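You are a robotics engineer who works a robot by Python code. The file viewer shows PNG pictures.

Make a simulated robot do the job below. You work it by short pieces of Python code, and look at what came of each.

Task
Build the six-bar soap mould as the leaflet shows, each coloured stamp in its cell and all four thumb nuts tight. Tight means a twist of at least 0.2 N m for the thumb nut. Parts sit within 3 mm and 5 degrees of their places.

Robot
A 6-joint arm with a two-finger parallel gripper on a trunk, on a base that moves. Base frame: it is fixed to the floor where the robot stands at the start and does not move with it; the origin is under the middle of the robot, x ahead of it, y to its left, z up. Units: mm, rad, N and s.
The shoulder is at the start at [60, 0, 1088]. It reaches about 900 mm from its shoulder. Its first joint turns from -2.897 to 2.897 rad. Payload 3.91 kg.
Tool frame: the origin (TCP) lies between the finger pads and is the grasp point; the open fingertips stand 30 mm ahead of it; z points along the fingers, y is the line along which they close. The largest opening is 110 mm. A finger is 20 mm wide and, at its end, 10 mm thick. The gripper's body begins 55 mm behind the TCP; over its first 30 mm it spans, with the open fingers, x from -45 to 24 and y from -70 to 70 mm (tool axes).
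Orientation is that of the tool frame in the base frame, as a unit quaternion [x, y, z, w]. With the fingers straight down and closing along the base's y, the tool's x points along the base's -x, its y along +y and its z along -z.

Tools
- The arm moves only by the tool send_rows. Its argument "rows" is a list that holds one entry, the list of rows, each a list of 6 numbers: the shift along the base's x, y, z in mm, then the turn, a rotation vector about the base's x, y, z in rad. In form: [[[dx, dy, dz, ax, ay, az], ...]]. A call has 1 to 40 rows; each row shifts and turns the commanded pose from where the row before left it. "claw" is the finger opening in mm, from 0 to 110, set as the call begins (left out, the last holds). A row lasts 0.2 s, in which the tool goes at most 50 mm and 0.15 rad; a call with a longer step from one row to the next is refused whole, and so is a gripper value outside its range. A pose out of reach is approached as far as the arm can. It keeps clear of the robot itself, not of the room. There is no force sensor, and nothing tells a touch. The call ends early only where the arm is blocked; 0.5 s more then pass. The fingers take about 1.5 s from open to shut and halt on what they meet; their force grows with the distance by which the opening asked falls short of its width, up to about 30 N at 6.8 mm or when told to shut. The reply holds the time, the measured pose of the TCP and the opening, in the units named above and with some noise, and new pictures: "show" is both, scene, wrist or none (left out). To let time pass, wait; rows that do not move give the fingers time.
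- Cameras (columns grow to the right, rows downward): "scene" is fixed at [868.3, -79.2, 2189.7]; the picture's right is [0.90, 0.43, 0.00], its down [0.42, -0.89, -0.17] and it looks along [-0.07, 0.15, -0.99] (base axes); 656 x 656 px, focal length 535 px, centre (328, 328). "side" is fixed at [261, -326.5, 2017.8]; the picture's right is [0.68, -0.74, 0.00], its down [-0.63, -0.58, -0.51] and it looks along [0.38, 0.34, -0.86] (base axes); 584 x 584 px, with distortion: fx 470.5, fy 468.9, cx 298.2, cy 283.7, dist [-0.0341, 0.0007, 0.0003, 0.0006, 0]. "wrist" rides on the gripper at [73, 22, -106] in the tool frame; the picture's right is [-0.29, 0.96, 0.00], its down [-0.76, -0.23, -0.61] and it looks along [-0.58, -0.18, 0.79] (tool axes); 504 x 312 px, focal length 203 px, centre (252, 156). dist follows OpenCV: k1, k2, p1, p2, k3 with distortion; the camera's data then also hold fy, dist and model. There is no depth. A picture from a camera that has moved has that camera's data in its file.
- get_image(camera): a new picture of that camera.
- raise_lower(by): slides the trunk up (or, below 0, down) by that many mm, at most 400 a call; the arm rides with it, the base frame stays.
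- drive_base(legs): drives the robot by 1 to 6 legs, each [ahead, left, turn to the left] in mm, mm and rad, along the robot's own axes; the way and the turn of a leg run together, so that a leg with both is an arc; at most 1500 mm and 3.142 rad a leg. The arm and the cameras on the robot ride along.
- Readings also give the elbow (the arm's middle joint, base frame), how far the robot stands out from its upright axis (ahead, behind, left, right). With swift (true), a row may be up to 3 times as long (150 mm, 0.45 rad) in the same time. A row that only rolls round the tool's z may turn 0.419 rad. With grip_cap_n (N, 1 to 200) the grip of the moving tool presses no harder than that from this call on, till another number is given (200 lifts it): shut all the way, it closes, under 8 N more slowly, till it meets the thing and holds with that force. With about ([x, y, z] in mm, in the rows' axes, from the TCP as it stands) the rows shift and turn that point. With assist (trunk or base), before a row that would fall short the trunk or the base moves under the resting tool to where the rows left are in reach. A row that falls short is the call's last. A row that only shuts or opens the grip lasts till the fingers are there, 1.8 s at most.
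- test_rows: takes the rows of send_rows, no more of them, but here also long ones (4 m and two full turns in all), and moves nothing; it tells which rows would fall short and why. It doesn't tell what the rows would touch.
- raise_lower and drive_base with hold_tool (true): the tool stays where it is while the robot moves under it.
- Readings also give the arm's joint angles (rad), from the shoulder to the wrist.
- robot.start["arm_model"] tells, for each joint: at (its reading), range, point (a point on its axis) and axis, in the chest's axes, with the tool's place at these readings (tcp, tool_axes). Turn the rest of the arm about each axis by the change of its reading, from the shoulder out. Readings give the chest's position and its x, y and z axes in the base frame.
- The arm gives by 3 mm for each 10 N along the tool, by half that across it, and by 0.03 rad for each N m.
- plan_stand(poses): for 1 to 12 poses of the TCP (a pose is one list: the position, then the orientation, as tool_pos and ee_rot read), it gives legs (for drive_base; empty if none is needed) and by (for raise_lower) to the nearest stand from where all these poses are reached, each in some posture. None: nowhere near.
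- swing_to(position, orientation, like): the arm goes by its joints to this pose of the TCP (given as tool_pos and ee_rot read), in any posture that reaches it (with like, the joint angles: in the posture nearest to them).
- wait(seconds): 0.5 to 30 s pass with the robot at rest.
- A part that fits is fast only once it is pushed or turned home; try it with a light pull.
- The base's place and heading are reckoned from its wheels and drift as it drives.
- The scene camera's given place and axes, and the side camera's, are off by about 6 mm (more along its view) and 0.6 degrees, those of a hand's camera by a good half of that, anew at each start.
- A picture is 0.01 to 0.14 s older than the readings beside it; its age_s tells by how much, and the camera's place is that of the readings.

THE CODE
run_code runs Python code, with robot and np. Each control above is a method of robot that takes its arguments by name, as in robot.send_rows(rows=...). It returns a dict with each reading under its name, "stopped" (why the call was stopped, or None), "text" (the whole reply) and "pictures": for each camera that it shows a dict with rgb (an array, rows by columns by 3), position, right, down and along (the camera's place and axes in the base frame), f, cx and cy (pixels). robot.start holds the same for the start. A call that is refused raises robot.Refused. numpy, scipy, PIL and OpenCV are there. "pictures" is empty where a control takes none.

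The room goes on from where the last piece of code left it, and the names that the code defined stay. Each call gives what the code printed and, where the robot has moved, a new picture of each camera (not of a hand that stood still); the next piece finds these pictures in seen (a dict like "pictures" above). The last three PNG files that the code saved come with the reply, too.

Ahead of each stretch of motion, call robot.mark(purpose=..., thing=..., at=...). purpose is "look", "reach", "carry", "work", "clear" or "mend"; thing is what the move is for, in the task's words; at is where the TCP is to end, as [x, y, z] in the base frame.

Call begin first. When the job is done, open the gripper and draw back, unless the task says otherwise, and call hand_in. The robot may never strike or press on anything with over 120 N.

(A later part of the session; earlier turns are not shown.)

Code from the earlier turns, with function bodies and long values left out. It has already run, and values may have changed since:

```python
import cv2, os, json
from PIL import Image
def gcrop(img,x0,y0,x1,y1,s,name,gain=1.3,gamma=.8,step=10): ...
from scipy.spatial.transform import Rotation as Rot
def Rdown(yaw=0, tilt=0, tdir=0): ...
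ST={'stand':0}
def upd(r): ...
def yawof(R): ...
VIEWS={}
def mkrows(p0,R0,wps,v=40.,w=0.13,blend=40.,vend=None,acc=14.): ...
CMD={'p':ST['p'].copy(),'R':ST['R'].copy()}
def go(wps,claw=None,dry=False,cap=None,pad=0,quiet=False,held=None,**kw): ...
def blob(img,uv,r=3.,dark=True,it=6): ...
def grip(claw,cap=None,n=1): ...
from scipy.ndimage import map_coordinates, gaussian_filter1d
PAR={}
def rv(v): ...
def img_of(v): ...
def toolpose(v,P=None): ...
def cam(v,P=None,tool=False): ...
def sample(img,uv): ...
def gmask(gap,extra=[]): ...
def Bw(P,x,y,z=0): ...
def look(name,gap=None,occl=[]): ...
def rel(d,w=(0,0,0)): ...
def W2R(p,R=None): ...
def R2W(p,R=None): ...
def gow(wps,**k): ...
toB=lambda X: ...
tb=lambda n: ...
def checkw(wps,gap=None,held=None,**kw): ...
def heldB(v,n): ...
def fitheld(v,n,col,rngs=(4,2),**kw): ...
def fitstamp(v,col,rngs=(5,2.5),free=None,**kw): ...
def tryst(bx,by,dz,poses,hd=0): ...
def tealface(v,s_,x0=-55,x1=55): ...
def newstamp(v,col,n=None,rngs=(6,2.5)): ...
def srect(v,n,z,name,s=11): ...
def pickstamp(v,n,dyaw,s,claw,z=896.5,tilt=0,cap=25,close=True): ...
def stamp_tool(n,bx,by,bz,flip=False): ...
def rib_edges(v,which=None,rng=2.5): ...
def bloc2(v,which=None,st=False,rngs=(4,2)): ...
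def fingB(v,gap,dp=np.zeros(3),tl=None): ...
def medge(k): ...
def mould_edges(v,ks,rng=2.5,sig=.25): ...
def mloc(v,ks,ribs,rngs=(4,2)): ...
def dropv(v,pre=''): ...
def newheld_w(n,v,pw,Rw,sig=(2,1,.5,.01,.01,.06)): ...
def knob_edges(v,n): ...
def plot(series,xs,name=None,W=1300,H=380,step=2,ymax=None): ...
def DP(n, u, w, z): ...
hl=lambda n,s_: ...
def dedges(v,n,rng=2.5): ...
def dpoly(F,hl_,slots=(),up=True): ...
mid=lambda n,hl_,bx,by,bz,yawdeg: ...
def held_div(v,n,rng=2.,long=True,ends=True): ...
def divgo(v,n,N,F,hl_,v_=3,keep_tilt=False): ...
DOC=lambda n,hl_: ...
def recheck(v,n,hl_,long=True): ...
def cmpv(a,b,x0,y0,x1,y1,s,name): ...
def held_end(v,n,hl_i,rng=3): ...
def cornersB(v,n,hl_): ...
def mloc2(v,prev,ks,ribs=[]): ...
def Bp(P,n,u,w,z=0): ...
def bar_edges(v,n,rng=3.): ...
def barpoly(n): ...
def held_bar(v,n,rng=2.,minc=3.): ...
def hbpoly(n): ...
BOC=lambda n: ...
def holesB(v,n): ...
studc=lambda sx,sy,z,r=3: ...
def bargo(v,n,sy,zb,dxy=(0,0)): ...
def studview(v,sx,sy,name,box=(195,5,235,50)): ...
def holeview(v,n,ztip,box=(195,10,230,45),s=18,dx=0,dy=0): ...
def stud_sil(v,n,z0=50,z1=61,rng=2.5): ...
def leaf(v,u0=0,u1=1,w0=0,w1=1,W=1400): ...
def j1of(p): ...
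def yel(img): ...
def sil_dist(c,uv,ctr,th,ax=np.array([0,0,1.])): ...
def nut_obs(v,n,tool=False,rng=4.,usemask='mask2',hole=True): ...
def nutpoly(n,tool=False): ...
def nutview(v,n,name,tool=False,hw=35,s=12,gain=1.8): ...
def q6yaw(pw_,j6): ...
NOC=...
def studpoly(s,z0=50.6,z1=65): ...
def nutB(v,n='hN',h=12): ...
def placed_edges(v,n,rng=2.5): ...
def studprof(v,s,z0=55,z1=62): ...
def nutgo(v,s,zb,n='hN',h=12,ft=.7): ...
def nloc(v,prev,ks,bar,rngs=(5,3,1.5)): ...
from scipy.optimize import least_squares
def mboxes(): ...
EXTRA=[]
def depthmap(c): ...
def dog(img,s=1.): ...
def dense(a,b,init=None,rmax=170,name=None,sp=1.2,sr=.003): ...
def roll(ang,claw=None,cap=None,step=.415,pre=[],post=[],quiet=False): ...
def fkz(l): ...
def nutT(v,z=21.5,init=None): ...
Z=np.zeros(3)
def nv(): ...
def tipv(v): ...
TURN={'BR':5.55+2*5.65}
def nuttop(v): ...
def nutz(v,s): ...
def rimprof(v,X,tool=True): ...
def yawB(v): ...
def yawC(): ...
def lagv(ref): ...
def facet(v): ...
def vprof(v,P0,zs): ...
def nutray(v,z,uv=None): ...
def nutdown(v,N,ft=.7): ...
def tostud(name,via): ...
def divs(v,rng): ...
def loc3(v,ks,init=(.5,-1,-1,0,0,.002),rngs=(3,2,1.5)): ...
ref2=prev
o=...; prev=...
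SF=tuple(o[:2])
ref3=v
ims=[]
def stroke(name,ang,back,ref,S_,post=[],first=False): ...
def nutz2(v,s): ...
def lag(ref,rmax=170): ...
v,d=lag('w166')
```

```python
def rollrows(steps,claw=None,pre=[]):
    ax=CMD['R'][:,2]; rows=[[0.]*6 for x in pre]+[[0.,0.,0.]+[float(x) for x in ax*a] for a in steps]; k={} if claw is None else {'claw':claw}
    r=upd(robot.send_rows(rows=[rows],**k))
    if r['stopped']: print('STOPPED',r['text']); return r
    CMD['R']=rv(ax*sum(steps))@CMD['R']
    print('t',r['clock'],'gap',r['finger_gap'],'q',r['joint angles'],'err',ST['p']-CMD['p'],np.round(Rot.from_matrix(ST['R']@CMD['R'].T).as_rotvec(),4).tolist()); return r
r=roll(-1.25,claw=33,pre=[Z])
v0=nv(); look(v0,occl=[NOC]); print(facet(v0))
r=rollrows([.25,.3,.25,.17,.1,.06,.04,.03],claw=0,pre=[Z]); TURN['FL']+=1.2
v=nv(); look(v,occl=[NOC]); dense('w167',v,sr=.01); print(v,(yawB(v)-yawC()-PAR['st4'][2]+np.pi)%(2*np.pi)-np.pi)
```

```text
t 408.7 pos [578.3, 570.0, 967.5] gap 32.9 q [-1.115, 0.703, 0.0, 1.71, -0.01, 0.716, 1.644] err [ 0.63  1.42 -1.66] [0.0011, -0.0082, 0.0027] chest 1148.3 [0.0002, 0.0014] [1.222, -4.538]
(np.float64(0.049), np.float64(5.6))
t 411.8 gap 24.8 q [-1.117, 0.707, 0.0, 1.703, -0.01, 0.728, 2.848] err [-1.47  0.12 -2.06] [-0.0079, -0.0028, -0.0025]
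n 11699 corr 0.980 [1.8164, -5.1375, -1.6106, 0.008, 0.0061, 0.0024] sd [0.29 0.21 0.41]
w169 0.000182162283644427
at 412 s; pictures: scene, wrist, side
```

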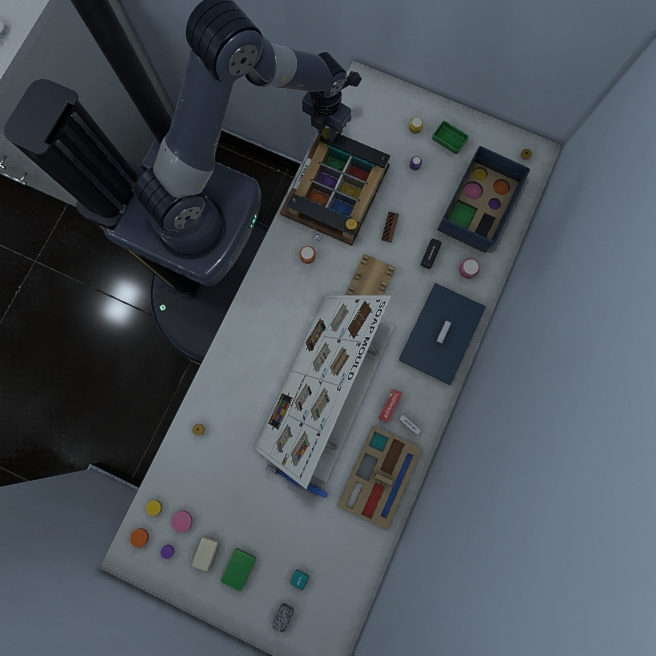

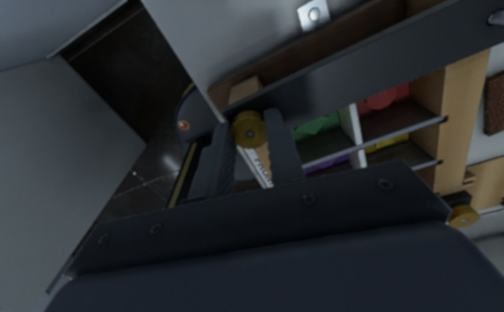

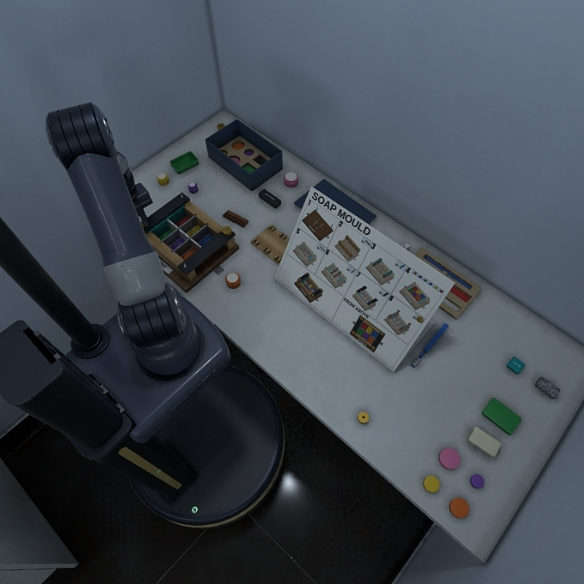

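```python
def facet2(v,name=None):
    c=cam(v,tool=True); img=img_of(v); m=gmask(VIEWS[v]['gap'])
    X=np.array([0,0,21.]); A=np.radians(np.arange(0,360,2.)); 
    for it,rng in enumerate((2.5,1.,.7)):
        rr=np.arange(13-rng-1.5,13+rng+1.5,.04); pts=[];aa=[];ws=[]
        for a in A:
            if np.cos(a-.29)>.1: continue
            U=c.proj(X+np.stack([rr*np.cos(a),rr*np.sin(a),0*rr],1)); ue=U[len(U)//2]
            if m[int(ue[1]),int(ue[0])]: continue
            pr=sample(img,U); pr=pr[:,0]+pr[:,1]-2*pr[:,2]; g=-gaussian_filter1d(pr,8,order=1); i=np.argmax(np.where(abs(rr-13)<=rng,g,-9)); pts.append(U[i]); aa.append(a)
        pts=np.array(pts); aa=np.array(aa); f=lambda x:sil_dist(c,pts,np.r_[x,21.],0,np.array([0,0,-1.]))-13.1
        X=np.r_[least_squares(f,X[:2],loss='soft_l1',f_scale=.2).x,21.]
    r_=f(X[:2]); hp=np.clip(r_-gaussian_filter1d(r_,5),-.25,.25); F=(hp*np.exp(-18j*aa)).mean()*2
    yw=np.radians(yawof(VIEWS[v]['tR'])); return len(aa),round(abs(F),3),'in hand',round(np.degrees(np.angle(F))/18,1),'world',round(np.degrees(np.angle(F*np.exp(18j*yw)))/18,1)
for x in('w141','w142','w144','w145','w146','w147','w148','w149','w150','w151','w152','w153','w163','w164','w165','w166','w167','w168','w169'): print(x,VIEWS[x]['gap'],facet2(x))
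Image.fromarray(np.hstack([gcrop(img_of(x),220,100,280,160,10,None,gain=2.5) for x in('w167','w168','w169')])).save('c.png')
```

```text
w141 24.9 (35, np.float64(0.092), 'in hand', np.float64(0.5), 'world', np.float64(2.8))
w142 24.9 (36, np.float64(0.049), 'in hand', np.float64(5.5), 'world', np.float64(9.8))
w144 32.8 (69, np.float64(0.029), 'in hand', np.float64(-1.0), 'world', np.float64(7.3))
w145 32.8 (72, np.float64(0.075), 'in hand', np.float64(-6.1), 'world', np.float64(1.8))
w146 32.7 (70, np.float64(0.02), 'in hand', np.float64(8.5), 'world', np.float64(-3.3))
w147 32.6 (62, np.float64(0.092), 'in hand', np.float64(4.0), 'world', np.float64(-7.9))
w148 32.7 (68, np.float64(0.051), 'in hand', np.float64(1.7), 'world', np.float64(9.9))
w149 33.1 (73, np.float64(0.055), 'in hand', np.float64(0.2), 'world', np.float64(8.2))
w150 24.9 (36, np.float64(0.029), 'in hand', np.float64(-8.8), 'world', np.float64(-3.6))
w151 24.9 (35, np.float64(0.033), 'in hand', np.float64(5.7), 'world', np.float64(8.1))
w152 25.2 (37, np.float64(0.022), 'in hand', np.float64(-9.7), 'world', np.float64(9.3))
w153 38.2 (96, np.float64(0.034), 'in hand', np.float64(8.8), 'world', np.float64(7.2))
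w163 24.8 (35, np.float64(0.07), 'in hand', np.float64(-3.6), 'world', np.float64(3.8))
w164 32.9 (73, np.float64(0.041), 'in hand', np.float64(-7.6), 'world', np.float64(0.3))
w165 32.8 (70, np.float64(0.049), 'in hand', np.float64(7.2), 'world', np.float64(-5.2))
w166 33.0 (70, np.float64(0.063), 'in hand', np.float64(4.0), 'world', np.float64(-8.3))
w167 25.0 (34, np.float64(0.102), 'in hand', np.float64(-9.6), 'world', np.float64(7.8))
w168 32.9 (69, np.float64(0.073), 'in hand', np.float64(-3.4), 'world', np.float64(6.0))
w169 24.8 (35, np.float64(0.039), 'in hand', np.float64(-5.5), 'world', np.float64(-5.2))
at 412 s; pictures: c.png
```

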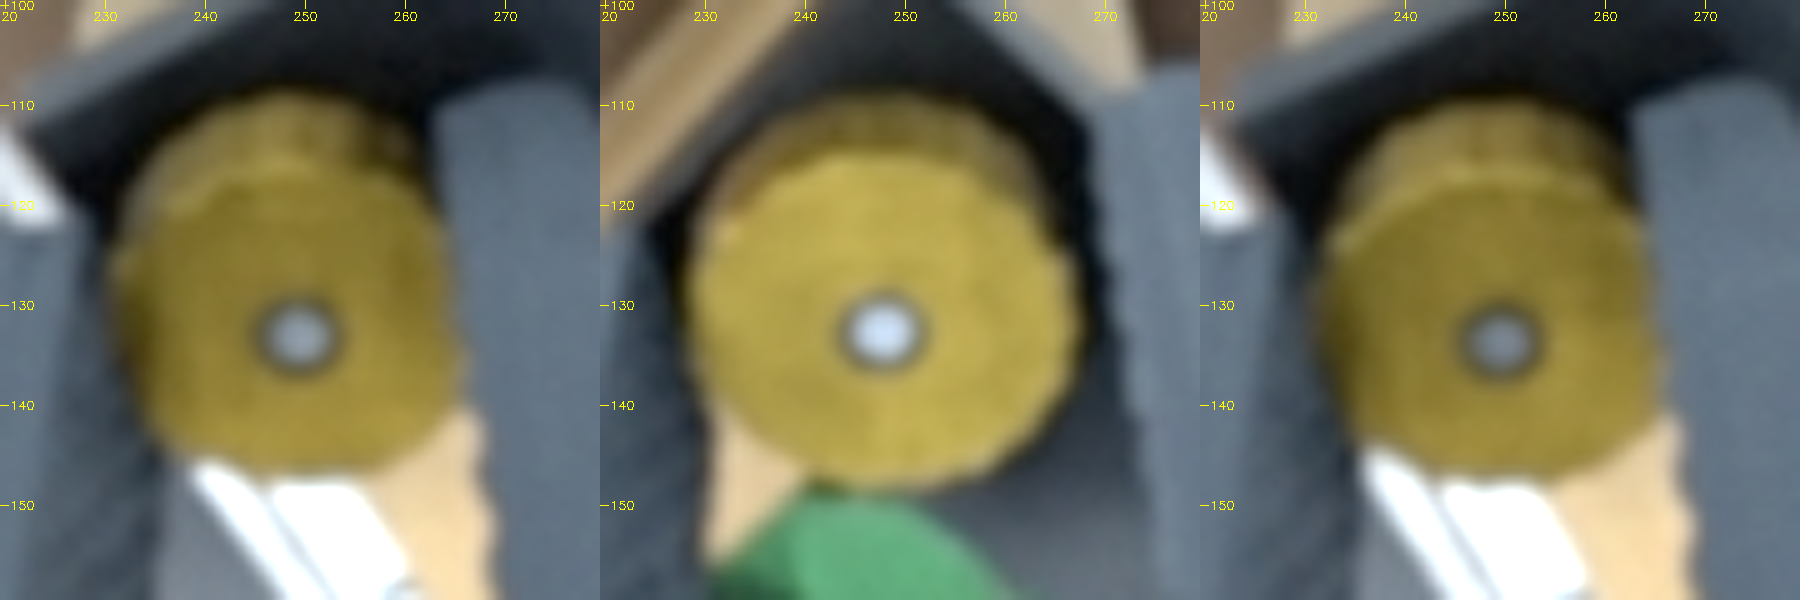

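```python
r=rollrows([.05]); v,d=lag('w169'); TURN['FL']+=.05
if d<.010:
    r=rollrows([.05]); v,d=lag('w169'); TURN['FL']+=.05
```

```text
t 412.4 gap 24.8 q [-1.117, 0.707, 0.0, 1.703, -0.01, 0.73, 2.902] err [-1.37  0.12 -2.06] [-0.0065, -0.0015, -0.005]
n 11415 corr 0.981 [1.1703, -6.0661, -0.8766, 0.0084, 0.0059, 0.0018] sd [0.3 0.2 0.4]
w170 lag by picture -0.0016 gap 24.8 J6 2.902
t 412.8 gap 24.8 q [-1.115, 0.707, 0.0, 1.703, -0.01, 0.73, 2.944] err [-1.37  0.12 -2.06] [-0.0111, -0.0023, 0.005]
n 10853 corr 0.965 [-0.0579, -4.014, -1.602, 0.0074, 0.0082, 0.0008] sd [0.31 0.2  0.44]
w171 lag by picture 0.0049 gap 24.8 J6 2.944
at 413 s; pictures: scene, wrist, side
```

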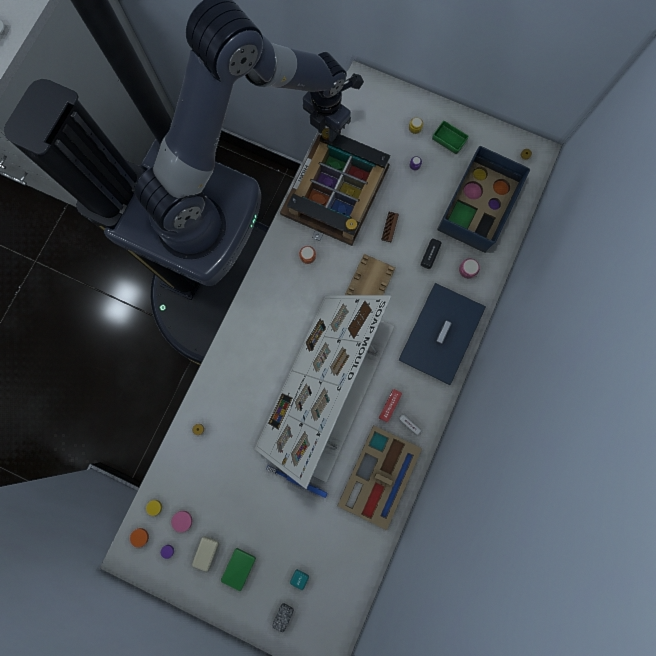

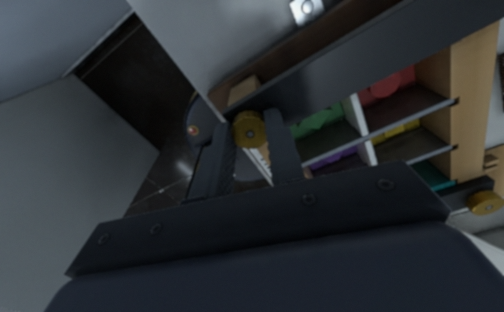

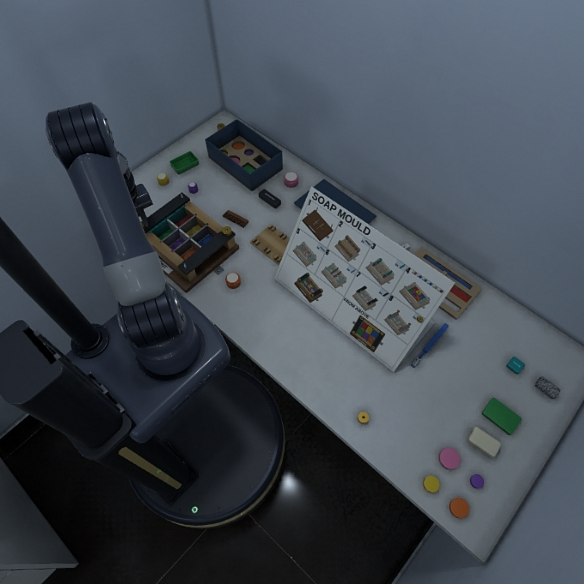

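```python
r=roll(-5.81,claw=33,pre=[Z])
v=nv(); look(v,occl=[NOC]); dense('w166',v,rmax=130); print(v,nutz2(v,np.array(SF)),facet2(v),'lag %.4f'%((yawB(v)-yawC()-PAR['st4'][2]+np.pi)%(2*np.pi)-np.pi)); vr=v
Image.fromarray(np.hstack([gcrop(img_of(x),220,100,280,160,10,None,gain=2.) for x in('w166',v,'w149')])).save('c.png')
```

```text
t 417.4 pos [576.7, 570.9, 969.8] gap 32.7 q [-1.117, 0.709, 0.0, 1.698, -0.007, 0.735, -2.862] err [-0.97  2.32  0.64] [-0.0088, 0.0007, -0.0019] chest 1148.3 [0.0002, 0.0014] [5.76, 0.0]
n 10035 corr 0.990 [1.4298, -3.4819, -0.9469, 0.0006, 0.0074, 0.0002] sd [0.21 0.15 0.3 ]
w172 (array([-76.23,  94.93,  66.34]), array([-0.86,  1.41, 21.96])) (68, np.float64(0.085), 'in hand', np.float64(2.6), 'world', np.float64(-9.8)) lag -0.0027
at 417 s; pictures: scene, wrist, side, c.png
```

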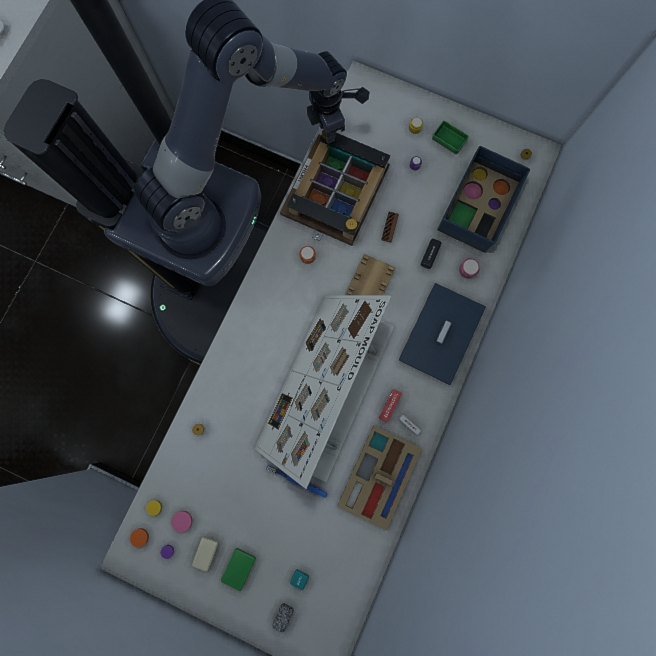

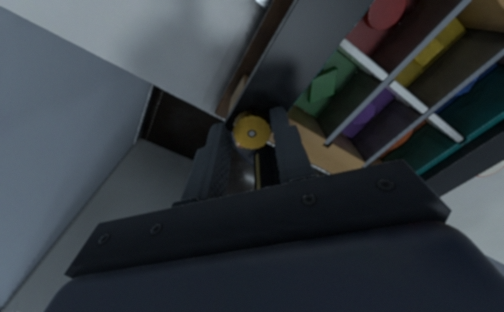

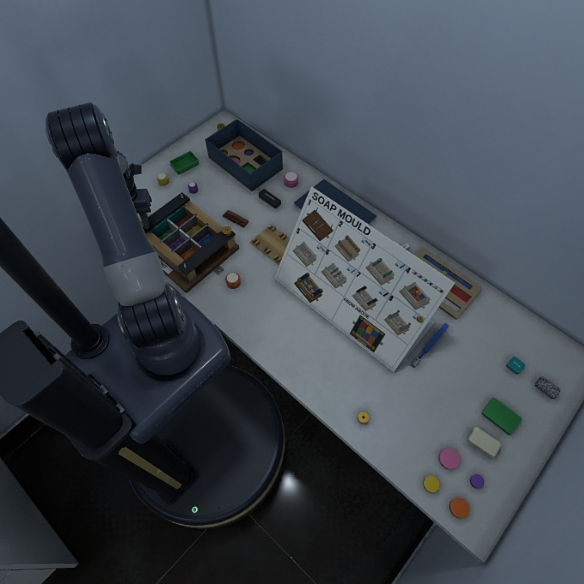

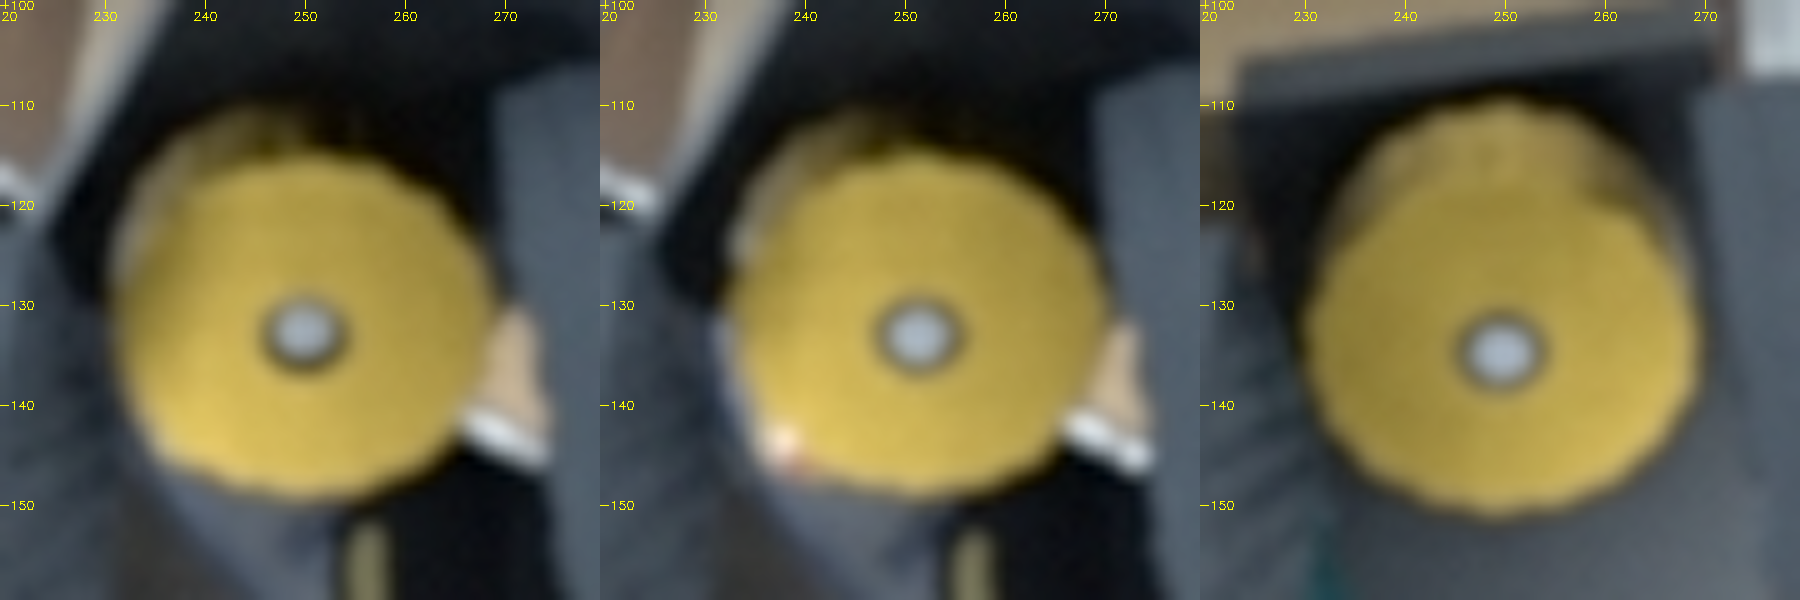

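```python
r=rollrows([.15,.2,.15,.08,.04],claw=0,pre=[Z]); TURN['FL']+=.62
v=nv(); look(v,occl=[NOC]); dense(vr,v,sr=.01); print(v,'%.4f'%((yawB(v)-yawC()-PAR['st4'][2]+np.pi)%(2*np.pi)-np.pi)); v1=v
for i in range(3):
    r=rollrows([.06]); v,d=lag(v1); TURN['FL']+=.06
    if d>.011: break
```

```text
t 419.2 gap 25.2 q [-1.114, 0.707, 0.0, 1.7, -0.003, 0.737, -2.246] err [ 0.83  0.62 -0.96] [-0.0077, 0.0019, -0.0073]
n 6568 corr 0.661 [1.2759, -3.6528, -1.0692, 0.0136, 0.0088, -0.0037] sd [0.47 0.27 0.42]
w173 -0.0077
t 419.6 gap 25.2 q [-1.114, 0.707, 0.0, 1.7, -0.003, 0.737, -2.192] err [ 0.83  0.62 -0.96] [-0.01, 0.0058, 0.0006]
n 10941 corr 0.979 [0.9752, -3.1705, -0.3482, 0.0151, 0.0081, -0.0029] sd [0.37 0.16 0.37]
w174 lag by picture -0.0009 gap 25.2 J6 -2.192
t 420.1 gap 25.2 q [-1.114, 0.707, 0.0, 1.7, -0.005, 0.738, -2.128] err [ 0.73  0.62 -0.96] [-0.012, 0.0058, -0.0016]
n 10099 corr 0.955 [1.0516, -3.8726, 0.2328, 0.0137, 0.0068, -0.0012] sd [0.39 0.17 0.4 ]
w175 lag by picture -0.0043 gap 25.2 J6 -2.128
t 420.6 gap 25.2 q [-1.112, 0.709, 0.0, 1.698, -0.002, 0.738, -2.07] err [ 0.83  0.62 -0.96] [-0.0099, 0.0061, -0.0036]
n 9247 corr 0.928 [0.9485, -3.25, 0.0496, 0.0154, 0.008, -0.003] sd [0.4  0.19 0.42]
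w176 lag by picture -0.0065 gap 25.2 J6 -2.07
at 421 s; pictures: scene, wrist, side
```

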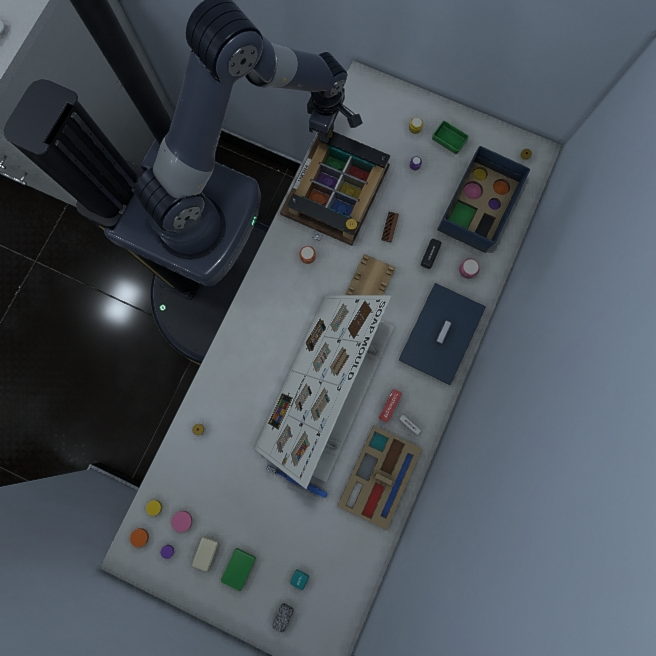

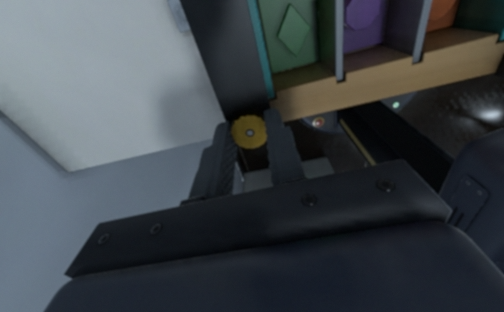

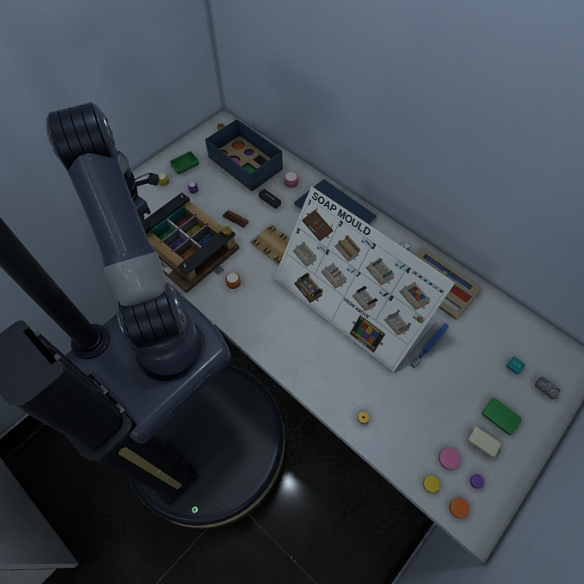

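```python
def errz(): return Rot.from_matrix(ST['R']@CMD['R'].T).as_rotvec()[2]
g0=ST['gap']
for i in range(5):
    r=rollrows([.15,.2,.15,.08,.05,.04]); TURN['FL']+=.67; print('   turned %.2f'%TURN['FL'])
    if errz()>.007 or abs(ST['gap']-g0)>.15: break
v=nv(); look(v,occl=[NOC]); v1=v; gcrop(img_of(v),220,100,280,160,10,'c.png',gain=2.)
```

```text
t 422.2 gap 24.6 q [-1.108, 0.709, 0.0, 1.698, 0.01, 0.738, -1.415] err [ 0.83  0.42 -1.06] [-0.0059, 0.0104, -0.0]
   turned 25.81
at 422 s; pictures: scene, wrist, side, c.png
```

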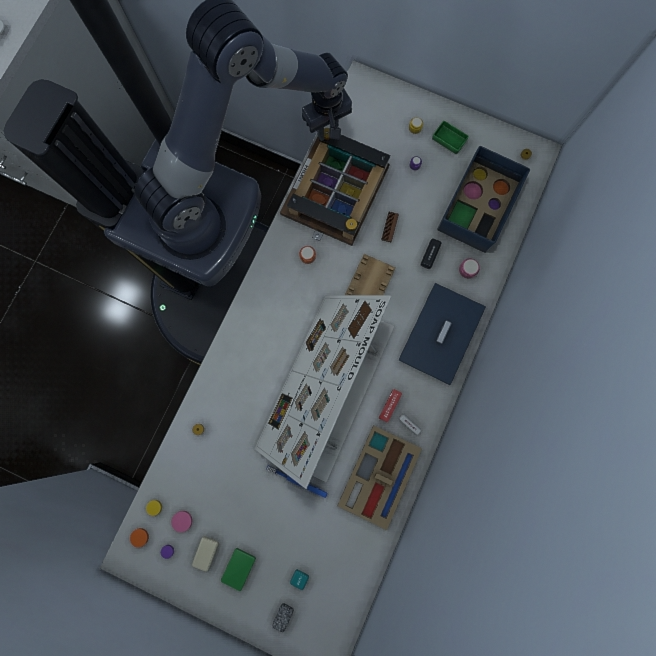

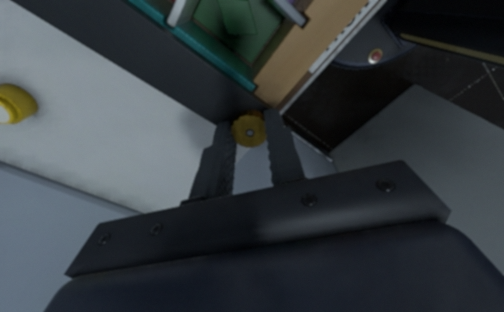

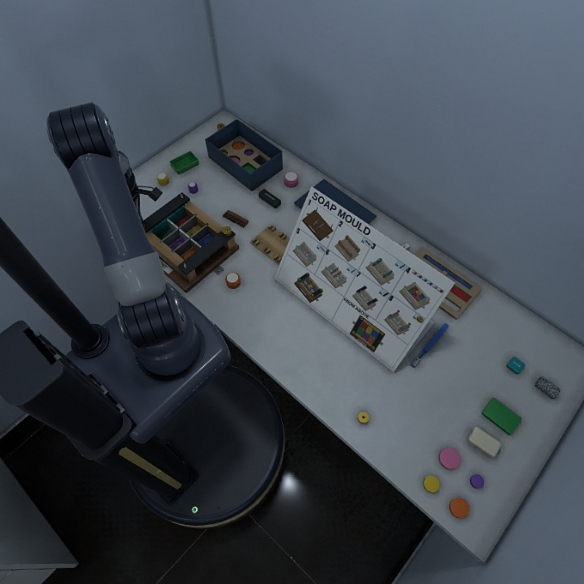

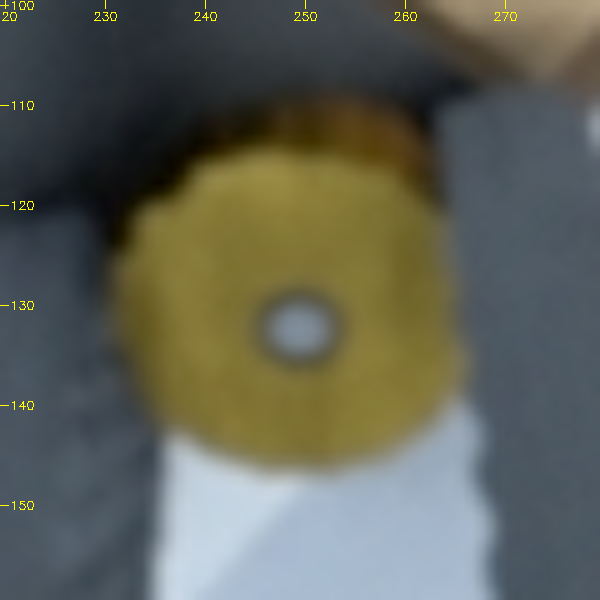

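```python
for i in range(4):
    r=rollrows([.06]); v,d=lag(v1); TURN['FL']+=.06
    if d>.011: break
```

```text
t 422.7 gap 24.6 q [-1.11, 0.707, 0.0, 1.7, 0.007, 0.738, -1.356] err [ 0.73  0.52 -1.06] [-0.0083, 0.0092, 0.0043]
n 9080 corr 0.965 [0.8958, -0.2362, -0.7307, 0.0018, -0.0026, -0.0024] sd [0.19 0.24 0.27]
w178 lag by picture 0.0010 gap 24.6 J6 -1.356
t 423.2 gap 24.6 q [-1.108, 0.709, 0.0, 1.698, 0.009, 0.74, -1.297] err [ 0.73  0.52 -1.06] [-0.0067, 0.013, 0.0023]
n 8864 corr 0.937 [1.7408, 0.2919, -0.0181, 0.0002, -0.0055, -0.0034] sd [0.2  0.25 0.29]
w179 lag by picture 0.0006 gap 24.6 J6 -1.297
t 423.7 gap 24.6 q [-1.107, 0.705, 0.0, 1.703, 0.016, 0.731, -1.246] err [ 0.73  0.42 -1.16] [-0.0001, 0.0125, 0.0039]
n 8665 corr 0.907 [1.0667, 0.5522, -0.1139, -0.0012, -0.0072, -0.0034] sd [0.21 0.26 0.31]
w180 lag by picture 0.0017 gap 24.6 J6 -1.246
t 424.1 gap 24.8 q [-1.108, 0.707, 0.0, 1.702, 0.014, 0.735, -1.189] err [ 0.63  0.52 -1.16] [-0.0043, 0.0122, 0.0093]
n 8524 corr 0.872 [0.8955, -0.2591, -0.9248, -0.0023, -0.0092, -0.0007] sd [0.23 0.27 0.33]
w181 lag by picture 0.0094 gap 24.8 J6 -1.189
at 424 s; pictures: scene, wrist, side
```

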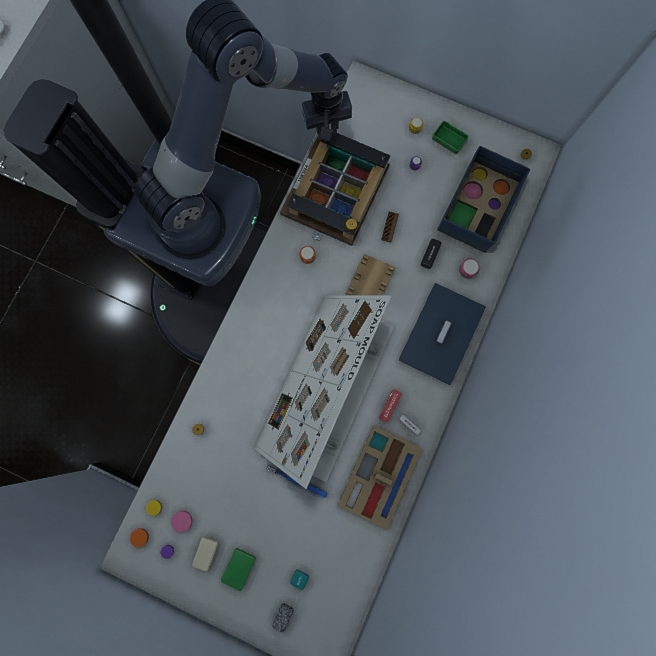

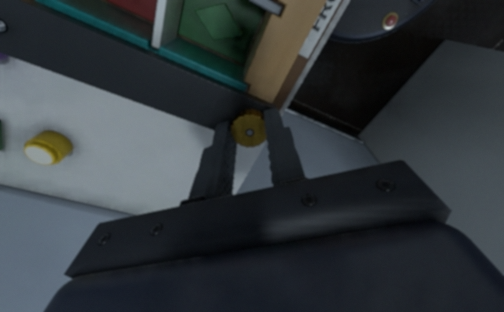

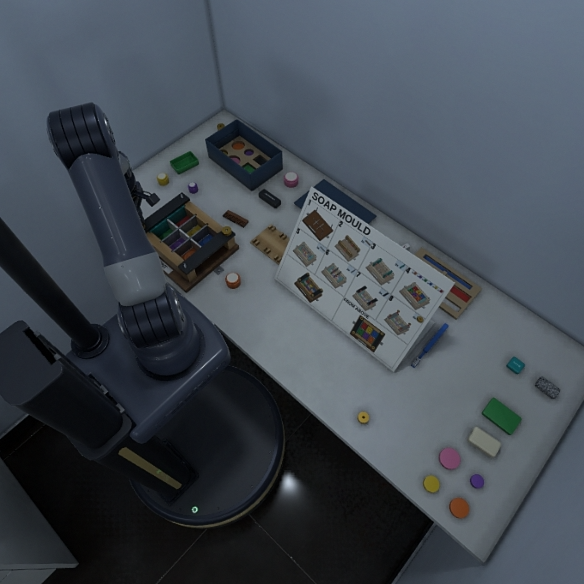

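```python
robot.mark(purpose='work',thing='thumb nut (front left), tighten',at=[float(x) for x in CMD['p']])
rollrows([.06,.06,.06]); TURN['FL']+=.18
v,d=lag('w177'); print(errz(), ST['gap'])
```

```text
t 425.0 gap 25.1 q [-1.11, 0.707, 0.0, 1.7, 0.01, 0.735, -1.002] err [-1.17  0.62  0.64] [-0.0029, 0.0093, 0.0068]
n 8149 corr 0.820 [1.1406, 0.9873, -0.7059, -0.0042, -0.0093, -0.0028] sd [0.24 0.3  0.39]
w182 lag by picture 0.0036 gap 25.1 J6 -1.002
0.006754497286140871 25.1
at 425 s; pictures: scene, wrist, side
```

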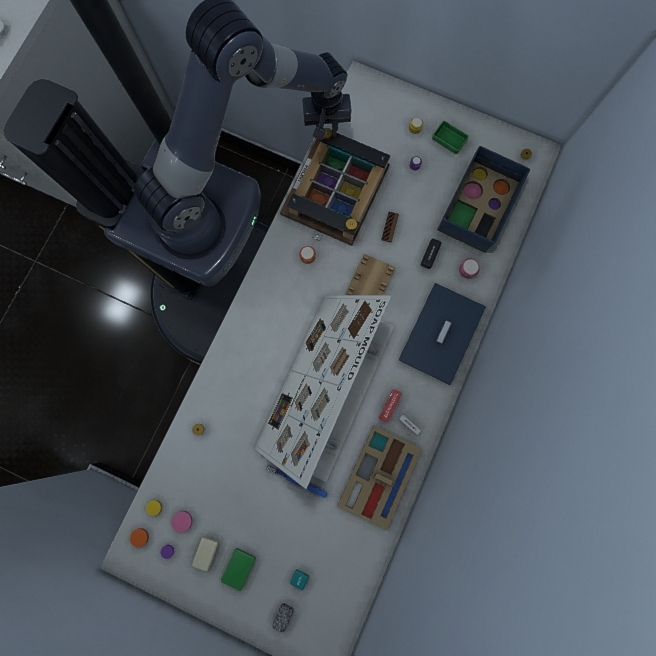

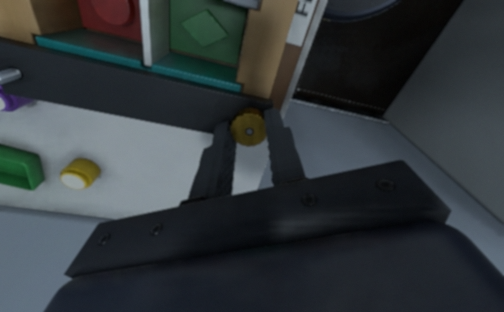

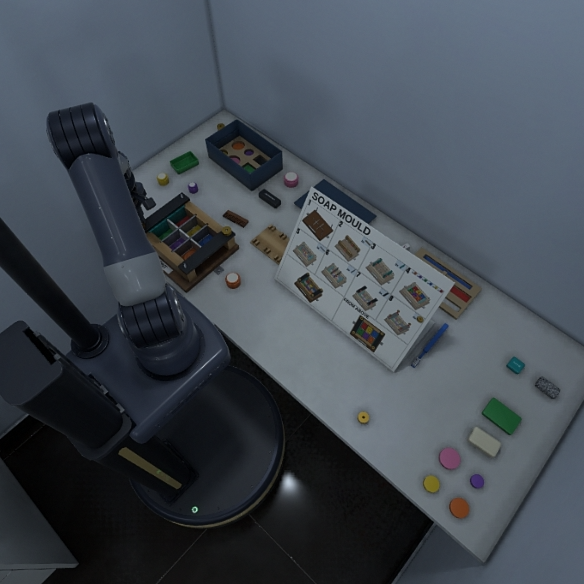

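```python
for i in range(3):
    rollrows([.06]); TURN['FL']+=.06
    v,d=lag('w177'); print(round(errz(),4), ST['gap'])
```

```text
t 425.4 gap 25.6 q [-1.105, 0.705, 0.0, 1.703, 0.021, 0.728, -0.96] err [-0.97  0.32  0.74] [0.0049, 0.0138, 0.0129]
n 8105 corr 0.818 [0.3676, -0.5413, -0.7505, -0.0075, -0.0078, -0.0006] sd [0.23 0.3  0.4 ]
w183 lag by picture 0.0135 gap 25.6 J6 -0.96
0.0129 25.6
t 425.8 gap 26.0 q [-1.105, 0.705, 0.0, 1.703, 0.021, 0.73, -0.897] err [-0.77  0.12  0.74] [0.0019, 0.0157, 0.0091]
n 8150 corr 0.797 [2.0013, -0.3871, -1.0057, -0.0088, -0.0065, 0.0029] sd [0.25 0.31 0.41]
w184 lag by picture 0.0112 gap 26.0 J6 -0.897
0.0091 26.0
t 426.3 gap 26.1 q [-1.11, 0.705, 0.0, 1.705, 0.01, 0.724, -0.815] err [-1.27  0.92  0.64] [0.0036, 0.0072, -0.0014]
n 8124 corr 0.760 [1.8579, -0.1075, -1.0865, -0.0076, -0.0041, -0.0022] sd [0.27 0.31 0.43]
w185 lag by picture -0.0019 gap 26.1 J6 -0.815
-0.0014 26.1
at 426 s; pictures: scene, wrist, side
```

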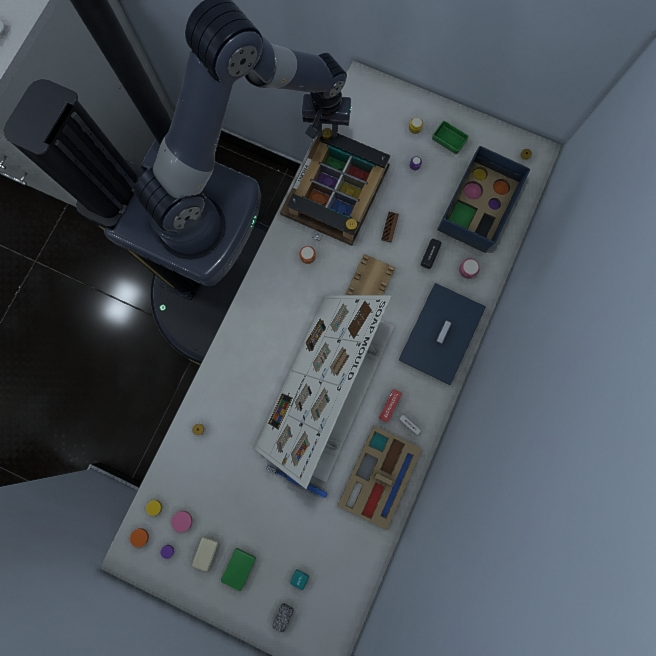

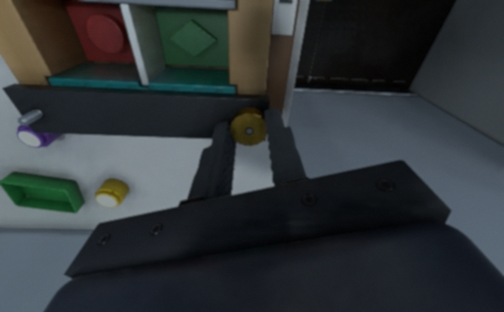

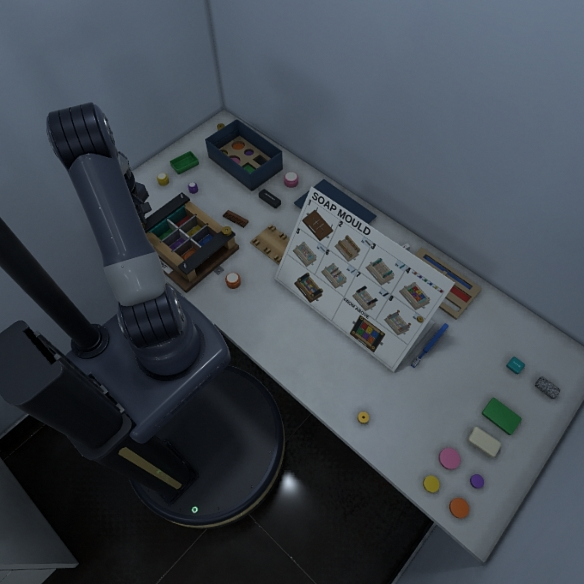

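```python
EXTRA.append((-90,-63.5,84.5,110.5,55,65))
N3=np.array([600.6,-237.9,873.3]); pw,Rw=R2W(CMD['p'],CMD['R']); print(pw,yawof(Rw))
y3=q6yaw(N3,-2.8); print(y3)
wps=[(pw+[0,0,60],Rw),(np.array([655,330,1035.]),Rdown(106)),(np.array([660,60,1020.]),Rdown(101)),(np.array([N3[0],N3[1],975.]),Rdown(y3)),(np.array([N3[0],N3[1],920.]),Rdown(y3))]
m,qs=checkw(wps,gap=38,blend=50,v=46,w=.145); print(m); print(np.round(np.array(qs)[::3],2))
rows,poses=mkrows(CMD['p'],CMD['R'],[W2R(p,R) for p,R in wps],blend=50,v=46,w=.145); print(len(rows)); print(robot.test_rows(rows=[rows])['text'])
```

```text
[572.64 564.79 969.16] 109.8506396316202
96.74400014629025
n 24 ikerr 0.0 arm-leaf 160 grip-leaf 110 back 426 left 230 zmin 889.3 
 q min [-1.11  0.28  0.    1.47 -0.    0.7  -2.8 ] 
 q max [ 1.11  0.93  0.    2.15  0.    0.84 -0.8 ] end [ 1.11  0.93  0.    1.47  0.    0.75 -2.8 ]
[[   0.    390.78  354.54  511.71  230.13  952.17]
 [   0.    390.78  361.21  510.96  232.27  979.7 ]
 [   0.    383.18  336.8   499.33  265.42  998.61]
 [   0.    342.32  299.31  484.23  308.48 1000.27]
 [   0.    302.23  263.75  469.12  351.6  1001.38]
 [   0.    263.49  231.48  454.02  394.72 1002.5 ]
 [   0.    226.98  201.11  439.63  438.08 1003.42]
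 [   0.    196.37  162.2   430.85  482.92 1002.9 ]
 [   0.    175.47  131.76  428.51  528.59 1000.76]
 [   0.    164.    113.8   427.81  574.33  998.23]
 [   0.    161.46  110.73  427.12  595.04  995.69]
 [   0.    160.72  110.03  426.44  595.03  993.15]
 [   0.    160.45  109.83  426.5   595.03  990.29]
 [   0.    162.82  112.26  430.63  595.03  985.67]
 [   0.    167.85  117.35  438.84  595.03  979.31]
 [   0.    173.4   122.95  447.85  595.03  972.61]
 [   0.    178.95  128.55  456.86  595.03  965.91]
 [   0.    184.5   134.16  465.88  595.03  959.2 ]
 [   0.    189.85  139.6   474.6   595.03  952.73]
 [   0.    192.61  142.44  481.64  595.03  944.55]
 [   0.    187.94  138.49  485.58  595.03  926.91]
 [   0.    179.    131.1   485.96  595.03  908.04]
 [   0.    173.64  127.62  485.96  595.03  897.25]
 [   0.    169.68  125.58  485.96  595.03  889.3 ]]
[[-1.11  0.67  0.    1.71 -0.    0.75 -0.8 ]
 [-0.95  0.46  0.    1.86  0.    0.81 -0.95]
 [-0.57  0.34  0.    2.04  0.    0.77 -1.29]
 [-0.1   0.28  0.    2.15  0.    0.72 -1.71]
 [ 0.39  0.35  0.    2.09  0.    0.71 -2.16]
 [ 0.77  0.51  0.    1.92  0.    0.72 -2.51]
 [ 1.04  0.71  0.    1.63  0.    0.8  -2.74]
 [ 1.11  0.89  0.    1.47  0.    0.79 -2.8 ]]
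24
every row is in reach
at 426 s; pictures: scene, wrist, side
```

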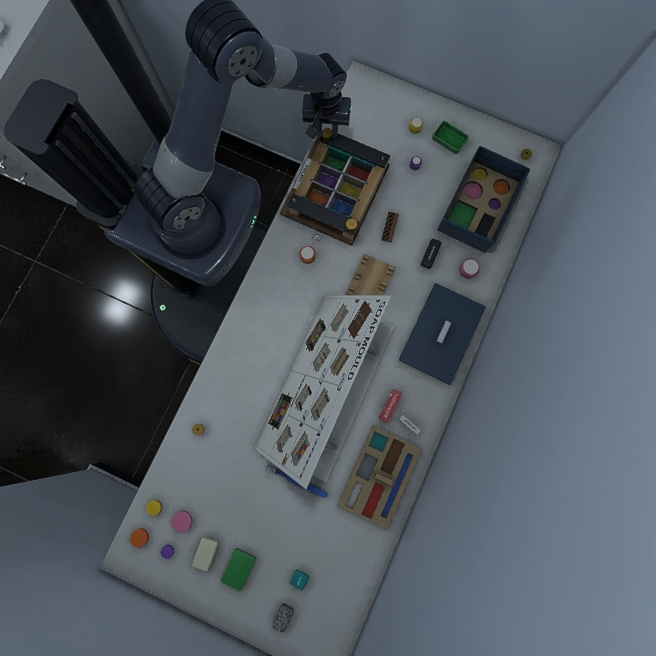

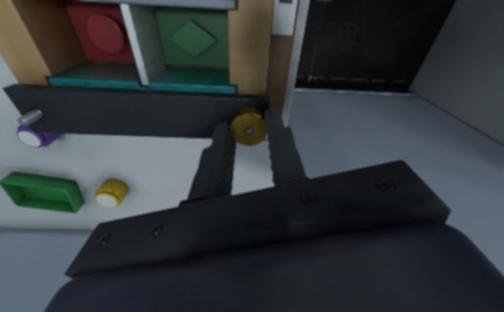

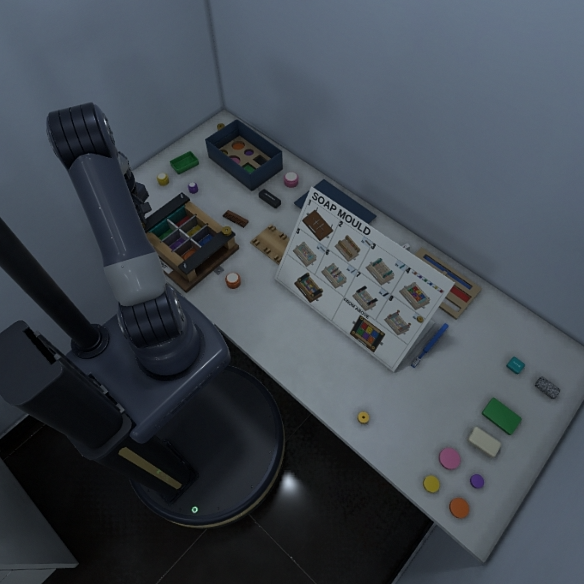

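```python
robot.mark(purpose='clear',thing='thumb nut (front left)',at=[float(x) for x in CMD['p']+[0,0,50]])
grip(38)
v,d=lag('w177')
robot.mark(purpose='reach',thing='third thumb nut',at=[float(x) for x in W2R([N3[0],N3[1],920])])
gow(wps,blend=50,v=46,w=.145)
v=nv(); look(v); print(v); c=cam(v); print(c.proj(N3[None]))
```

```text
t 427.1 pos [576.6, 569.3, 969.5] yaw 108.96 z-axis [-0.0026, 0.0067, -1.0] gap 38.0 stopped None q [-1.11, 0.705, 0.0, 1.705, 0.01, 0.724, -0.815] base [326.9, 199.7, -0.014] chest z 1148.3
n 8092 corr 0.763 [1.7833, -0.1395, -1.1664, -0.0064, -0.0048, -0.0022] sd [0.26 0.3  0.43]
w186 lag by picture -0.0026 gap 38.0 J6 -0.815
t 433.0 pos [594.2, -233.2, 919.5] yaw 95.84 z-axis [-0.0102, 0.0066, -0.9999] gap 38.0 stopped None q [1.107, 0.923, 0.0, 1.468, -0.009, 0.761, -2.787] base [326.8, 199.6, -0.014] chest z 1147.5
  err [-0.14  1.22 -0.5 ] [0.0066, 0.0103, -0.0017]
w187
[[248.94 116.19]]
at 433 s; pictures: scene, wrist, side
```

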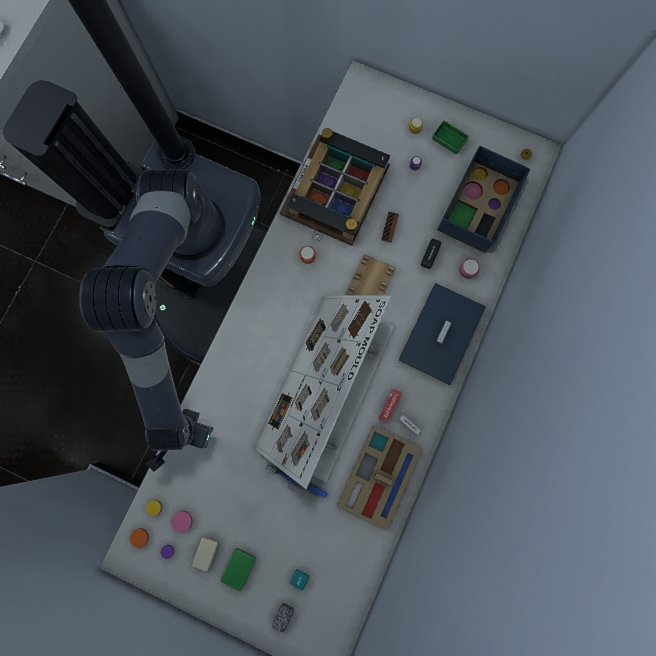

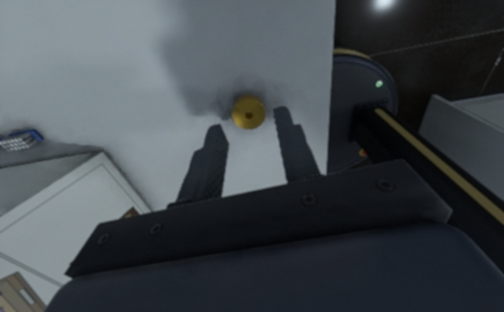

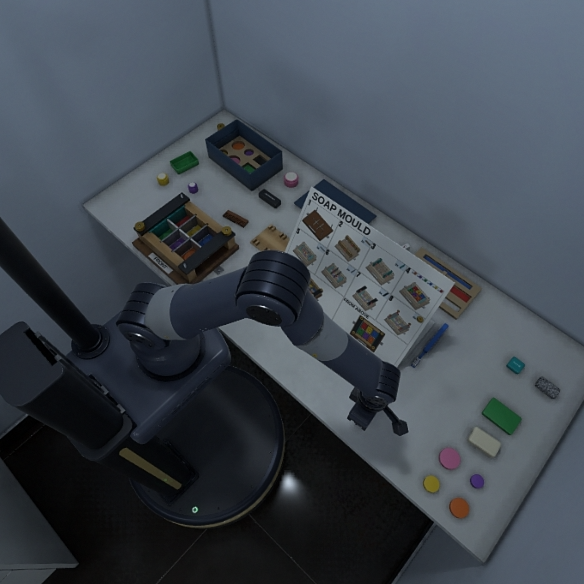

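```python
N=nutray('w187',873.3,np.array([248.7,115.5])); print(N, toolpose('w187')[0])
p,R=nutdown('w187',N)
I=img_of('w187'); Image.fromarray(cv2.resize(np.clip(I[85:145,215:285]*1.5,0,255).astype(np.uint8),None,fx=10,fy=10,interpolation=cv2.INTER_CUBIC)).save('a.png'); print(blob(I,np.array([248.7,115.5]),5.))
```

```text
[ 600.3  -238.34  873.3 ] [ 600.67 -236.52  919.28]
[ 600.3  -238.34  873.3 ] move [ -0.33  -1.87 -24.68] [-0.0057, -0.0075, -0.0]
[249.21 115.64]
at 433 s; pictures: a.png
```

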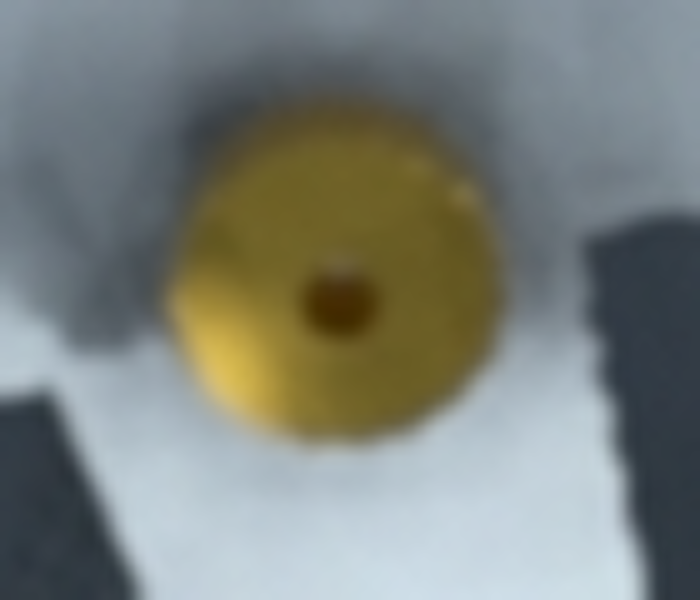

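```python
robot.mark(purpose='reach',thing='third thumb nut',at=[float(x) for x in p])
go([(p,R)],claw=35,v=25)
v=nv(); look(v); u,X=nutT(v,21.3); print(v,u,X, toolpose(v)[0])
I=img_of(v); gcrop(I,210,95,290,165,10,'a.png',gain=1.8)
```

```text
t 434.0 pos [595.0, -235.4, 894.0] yaw 95.84 z-axis [-0.0003, 0.0057, -1.0] gap 34.9 stopped None q [1.114, 0.979, 0.0, 1.461, 0.003, 0.707, -2.803] base [326.8, 199.6, -0.014] chest z 1147.5
  err [ 0.99  0.89 -1.32] [0.0115, 0.0077, -0.0017]
w188 [249.96 134.05] [ 0.07  0.12 21.3 ] [ 601.03 -237.38  894.34]
at 434 s; pictures: scene, wrist, side, a.png
```

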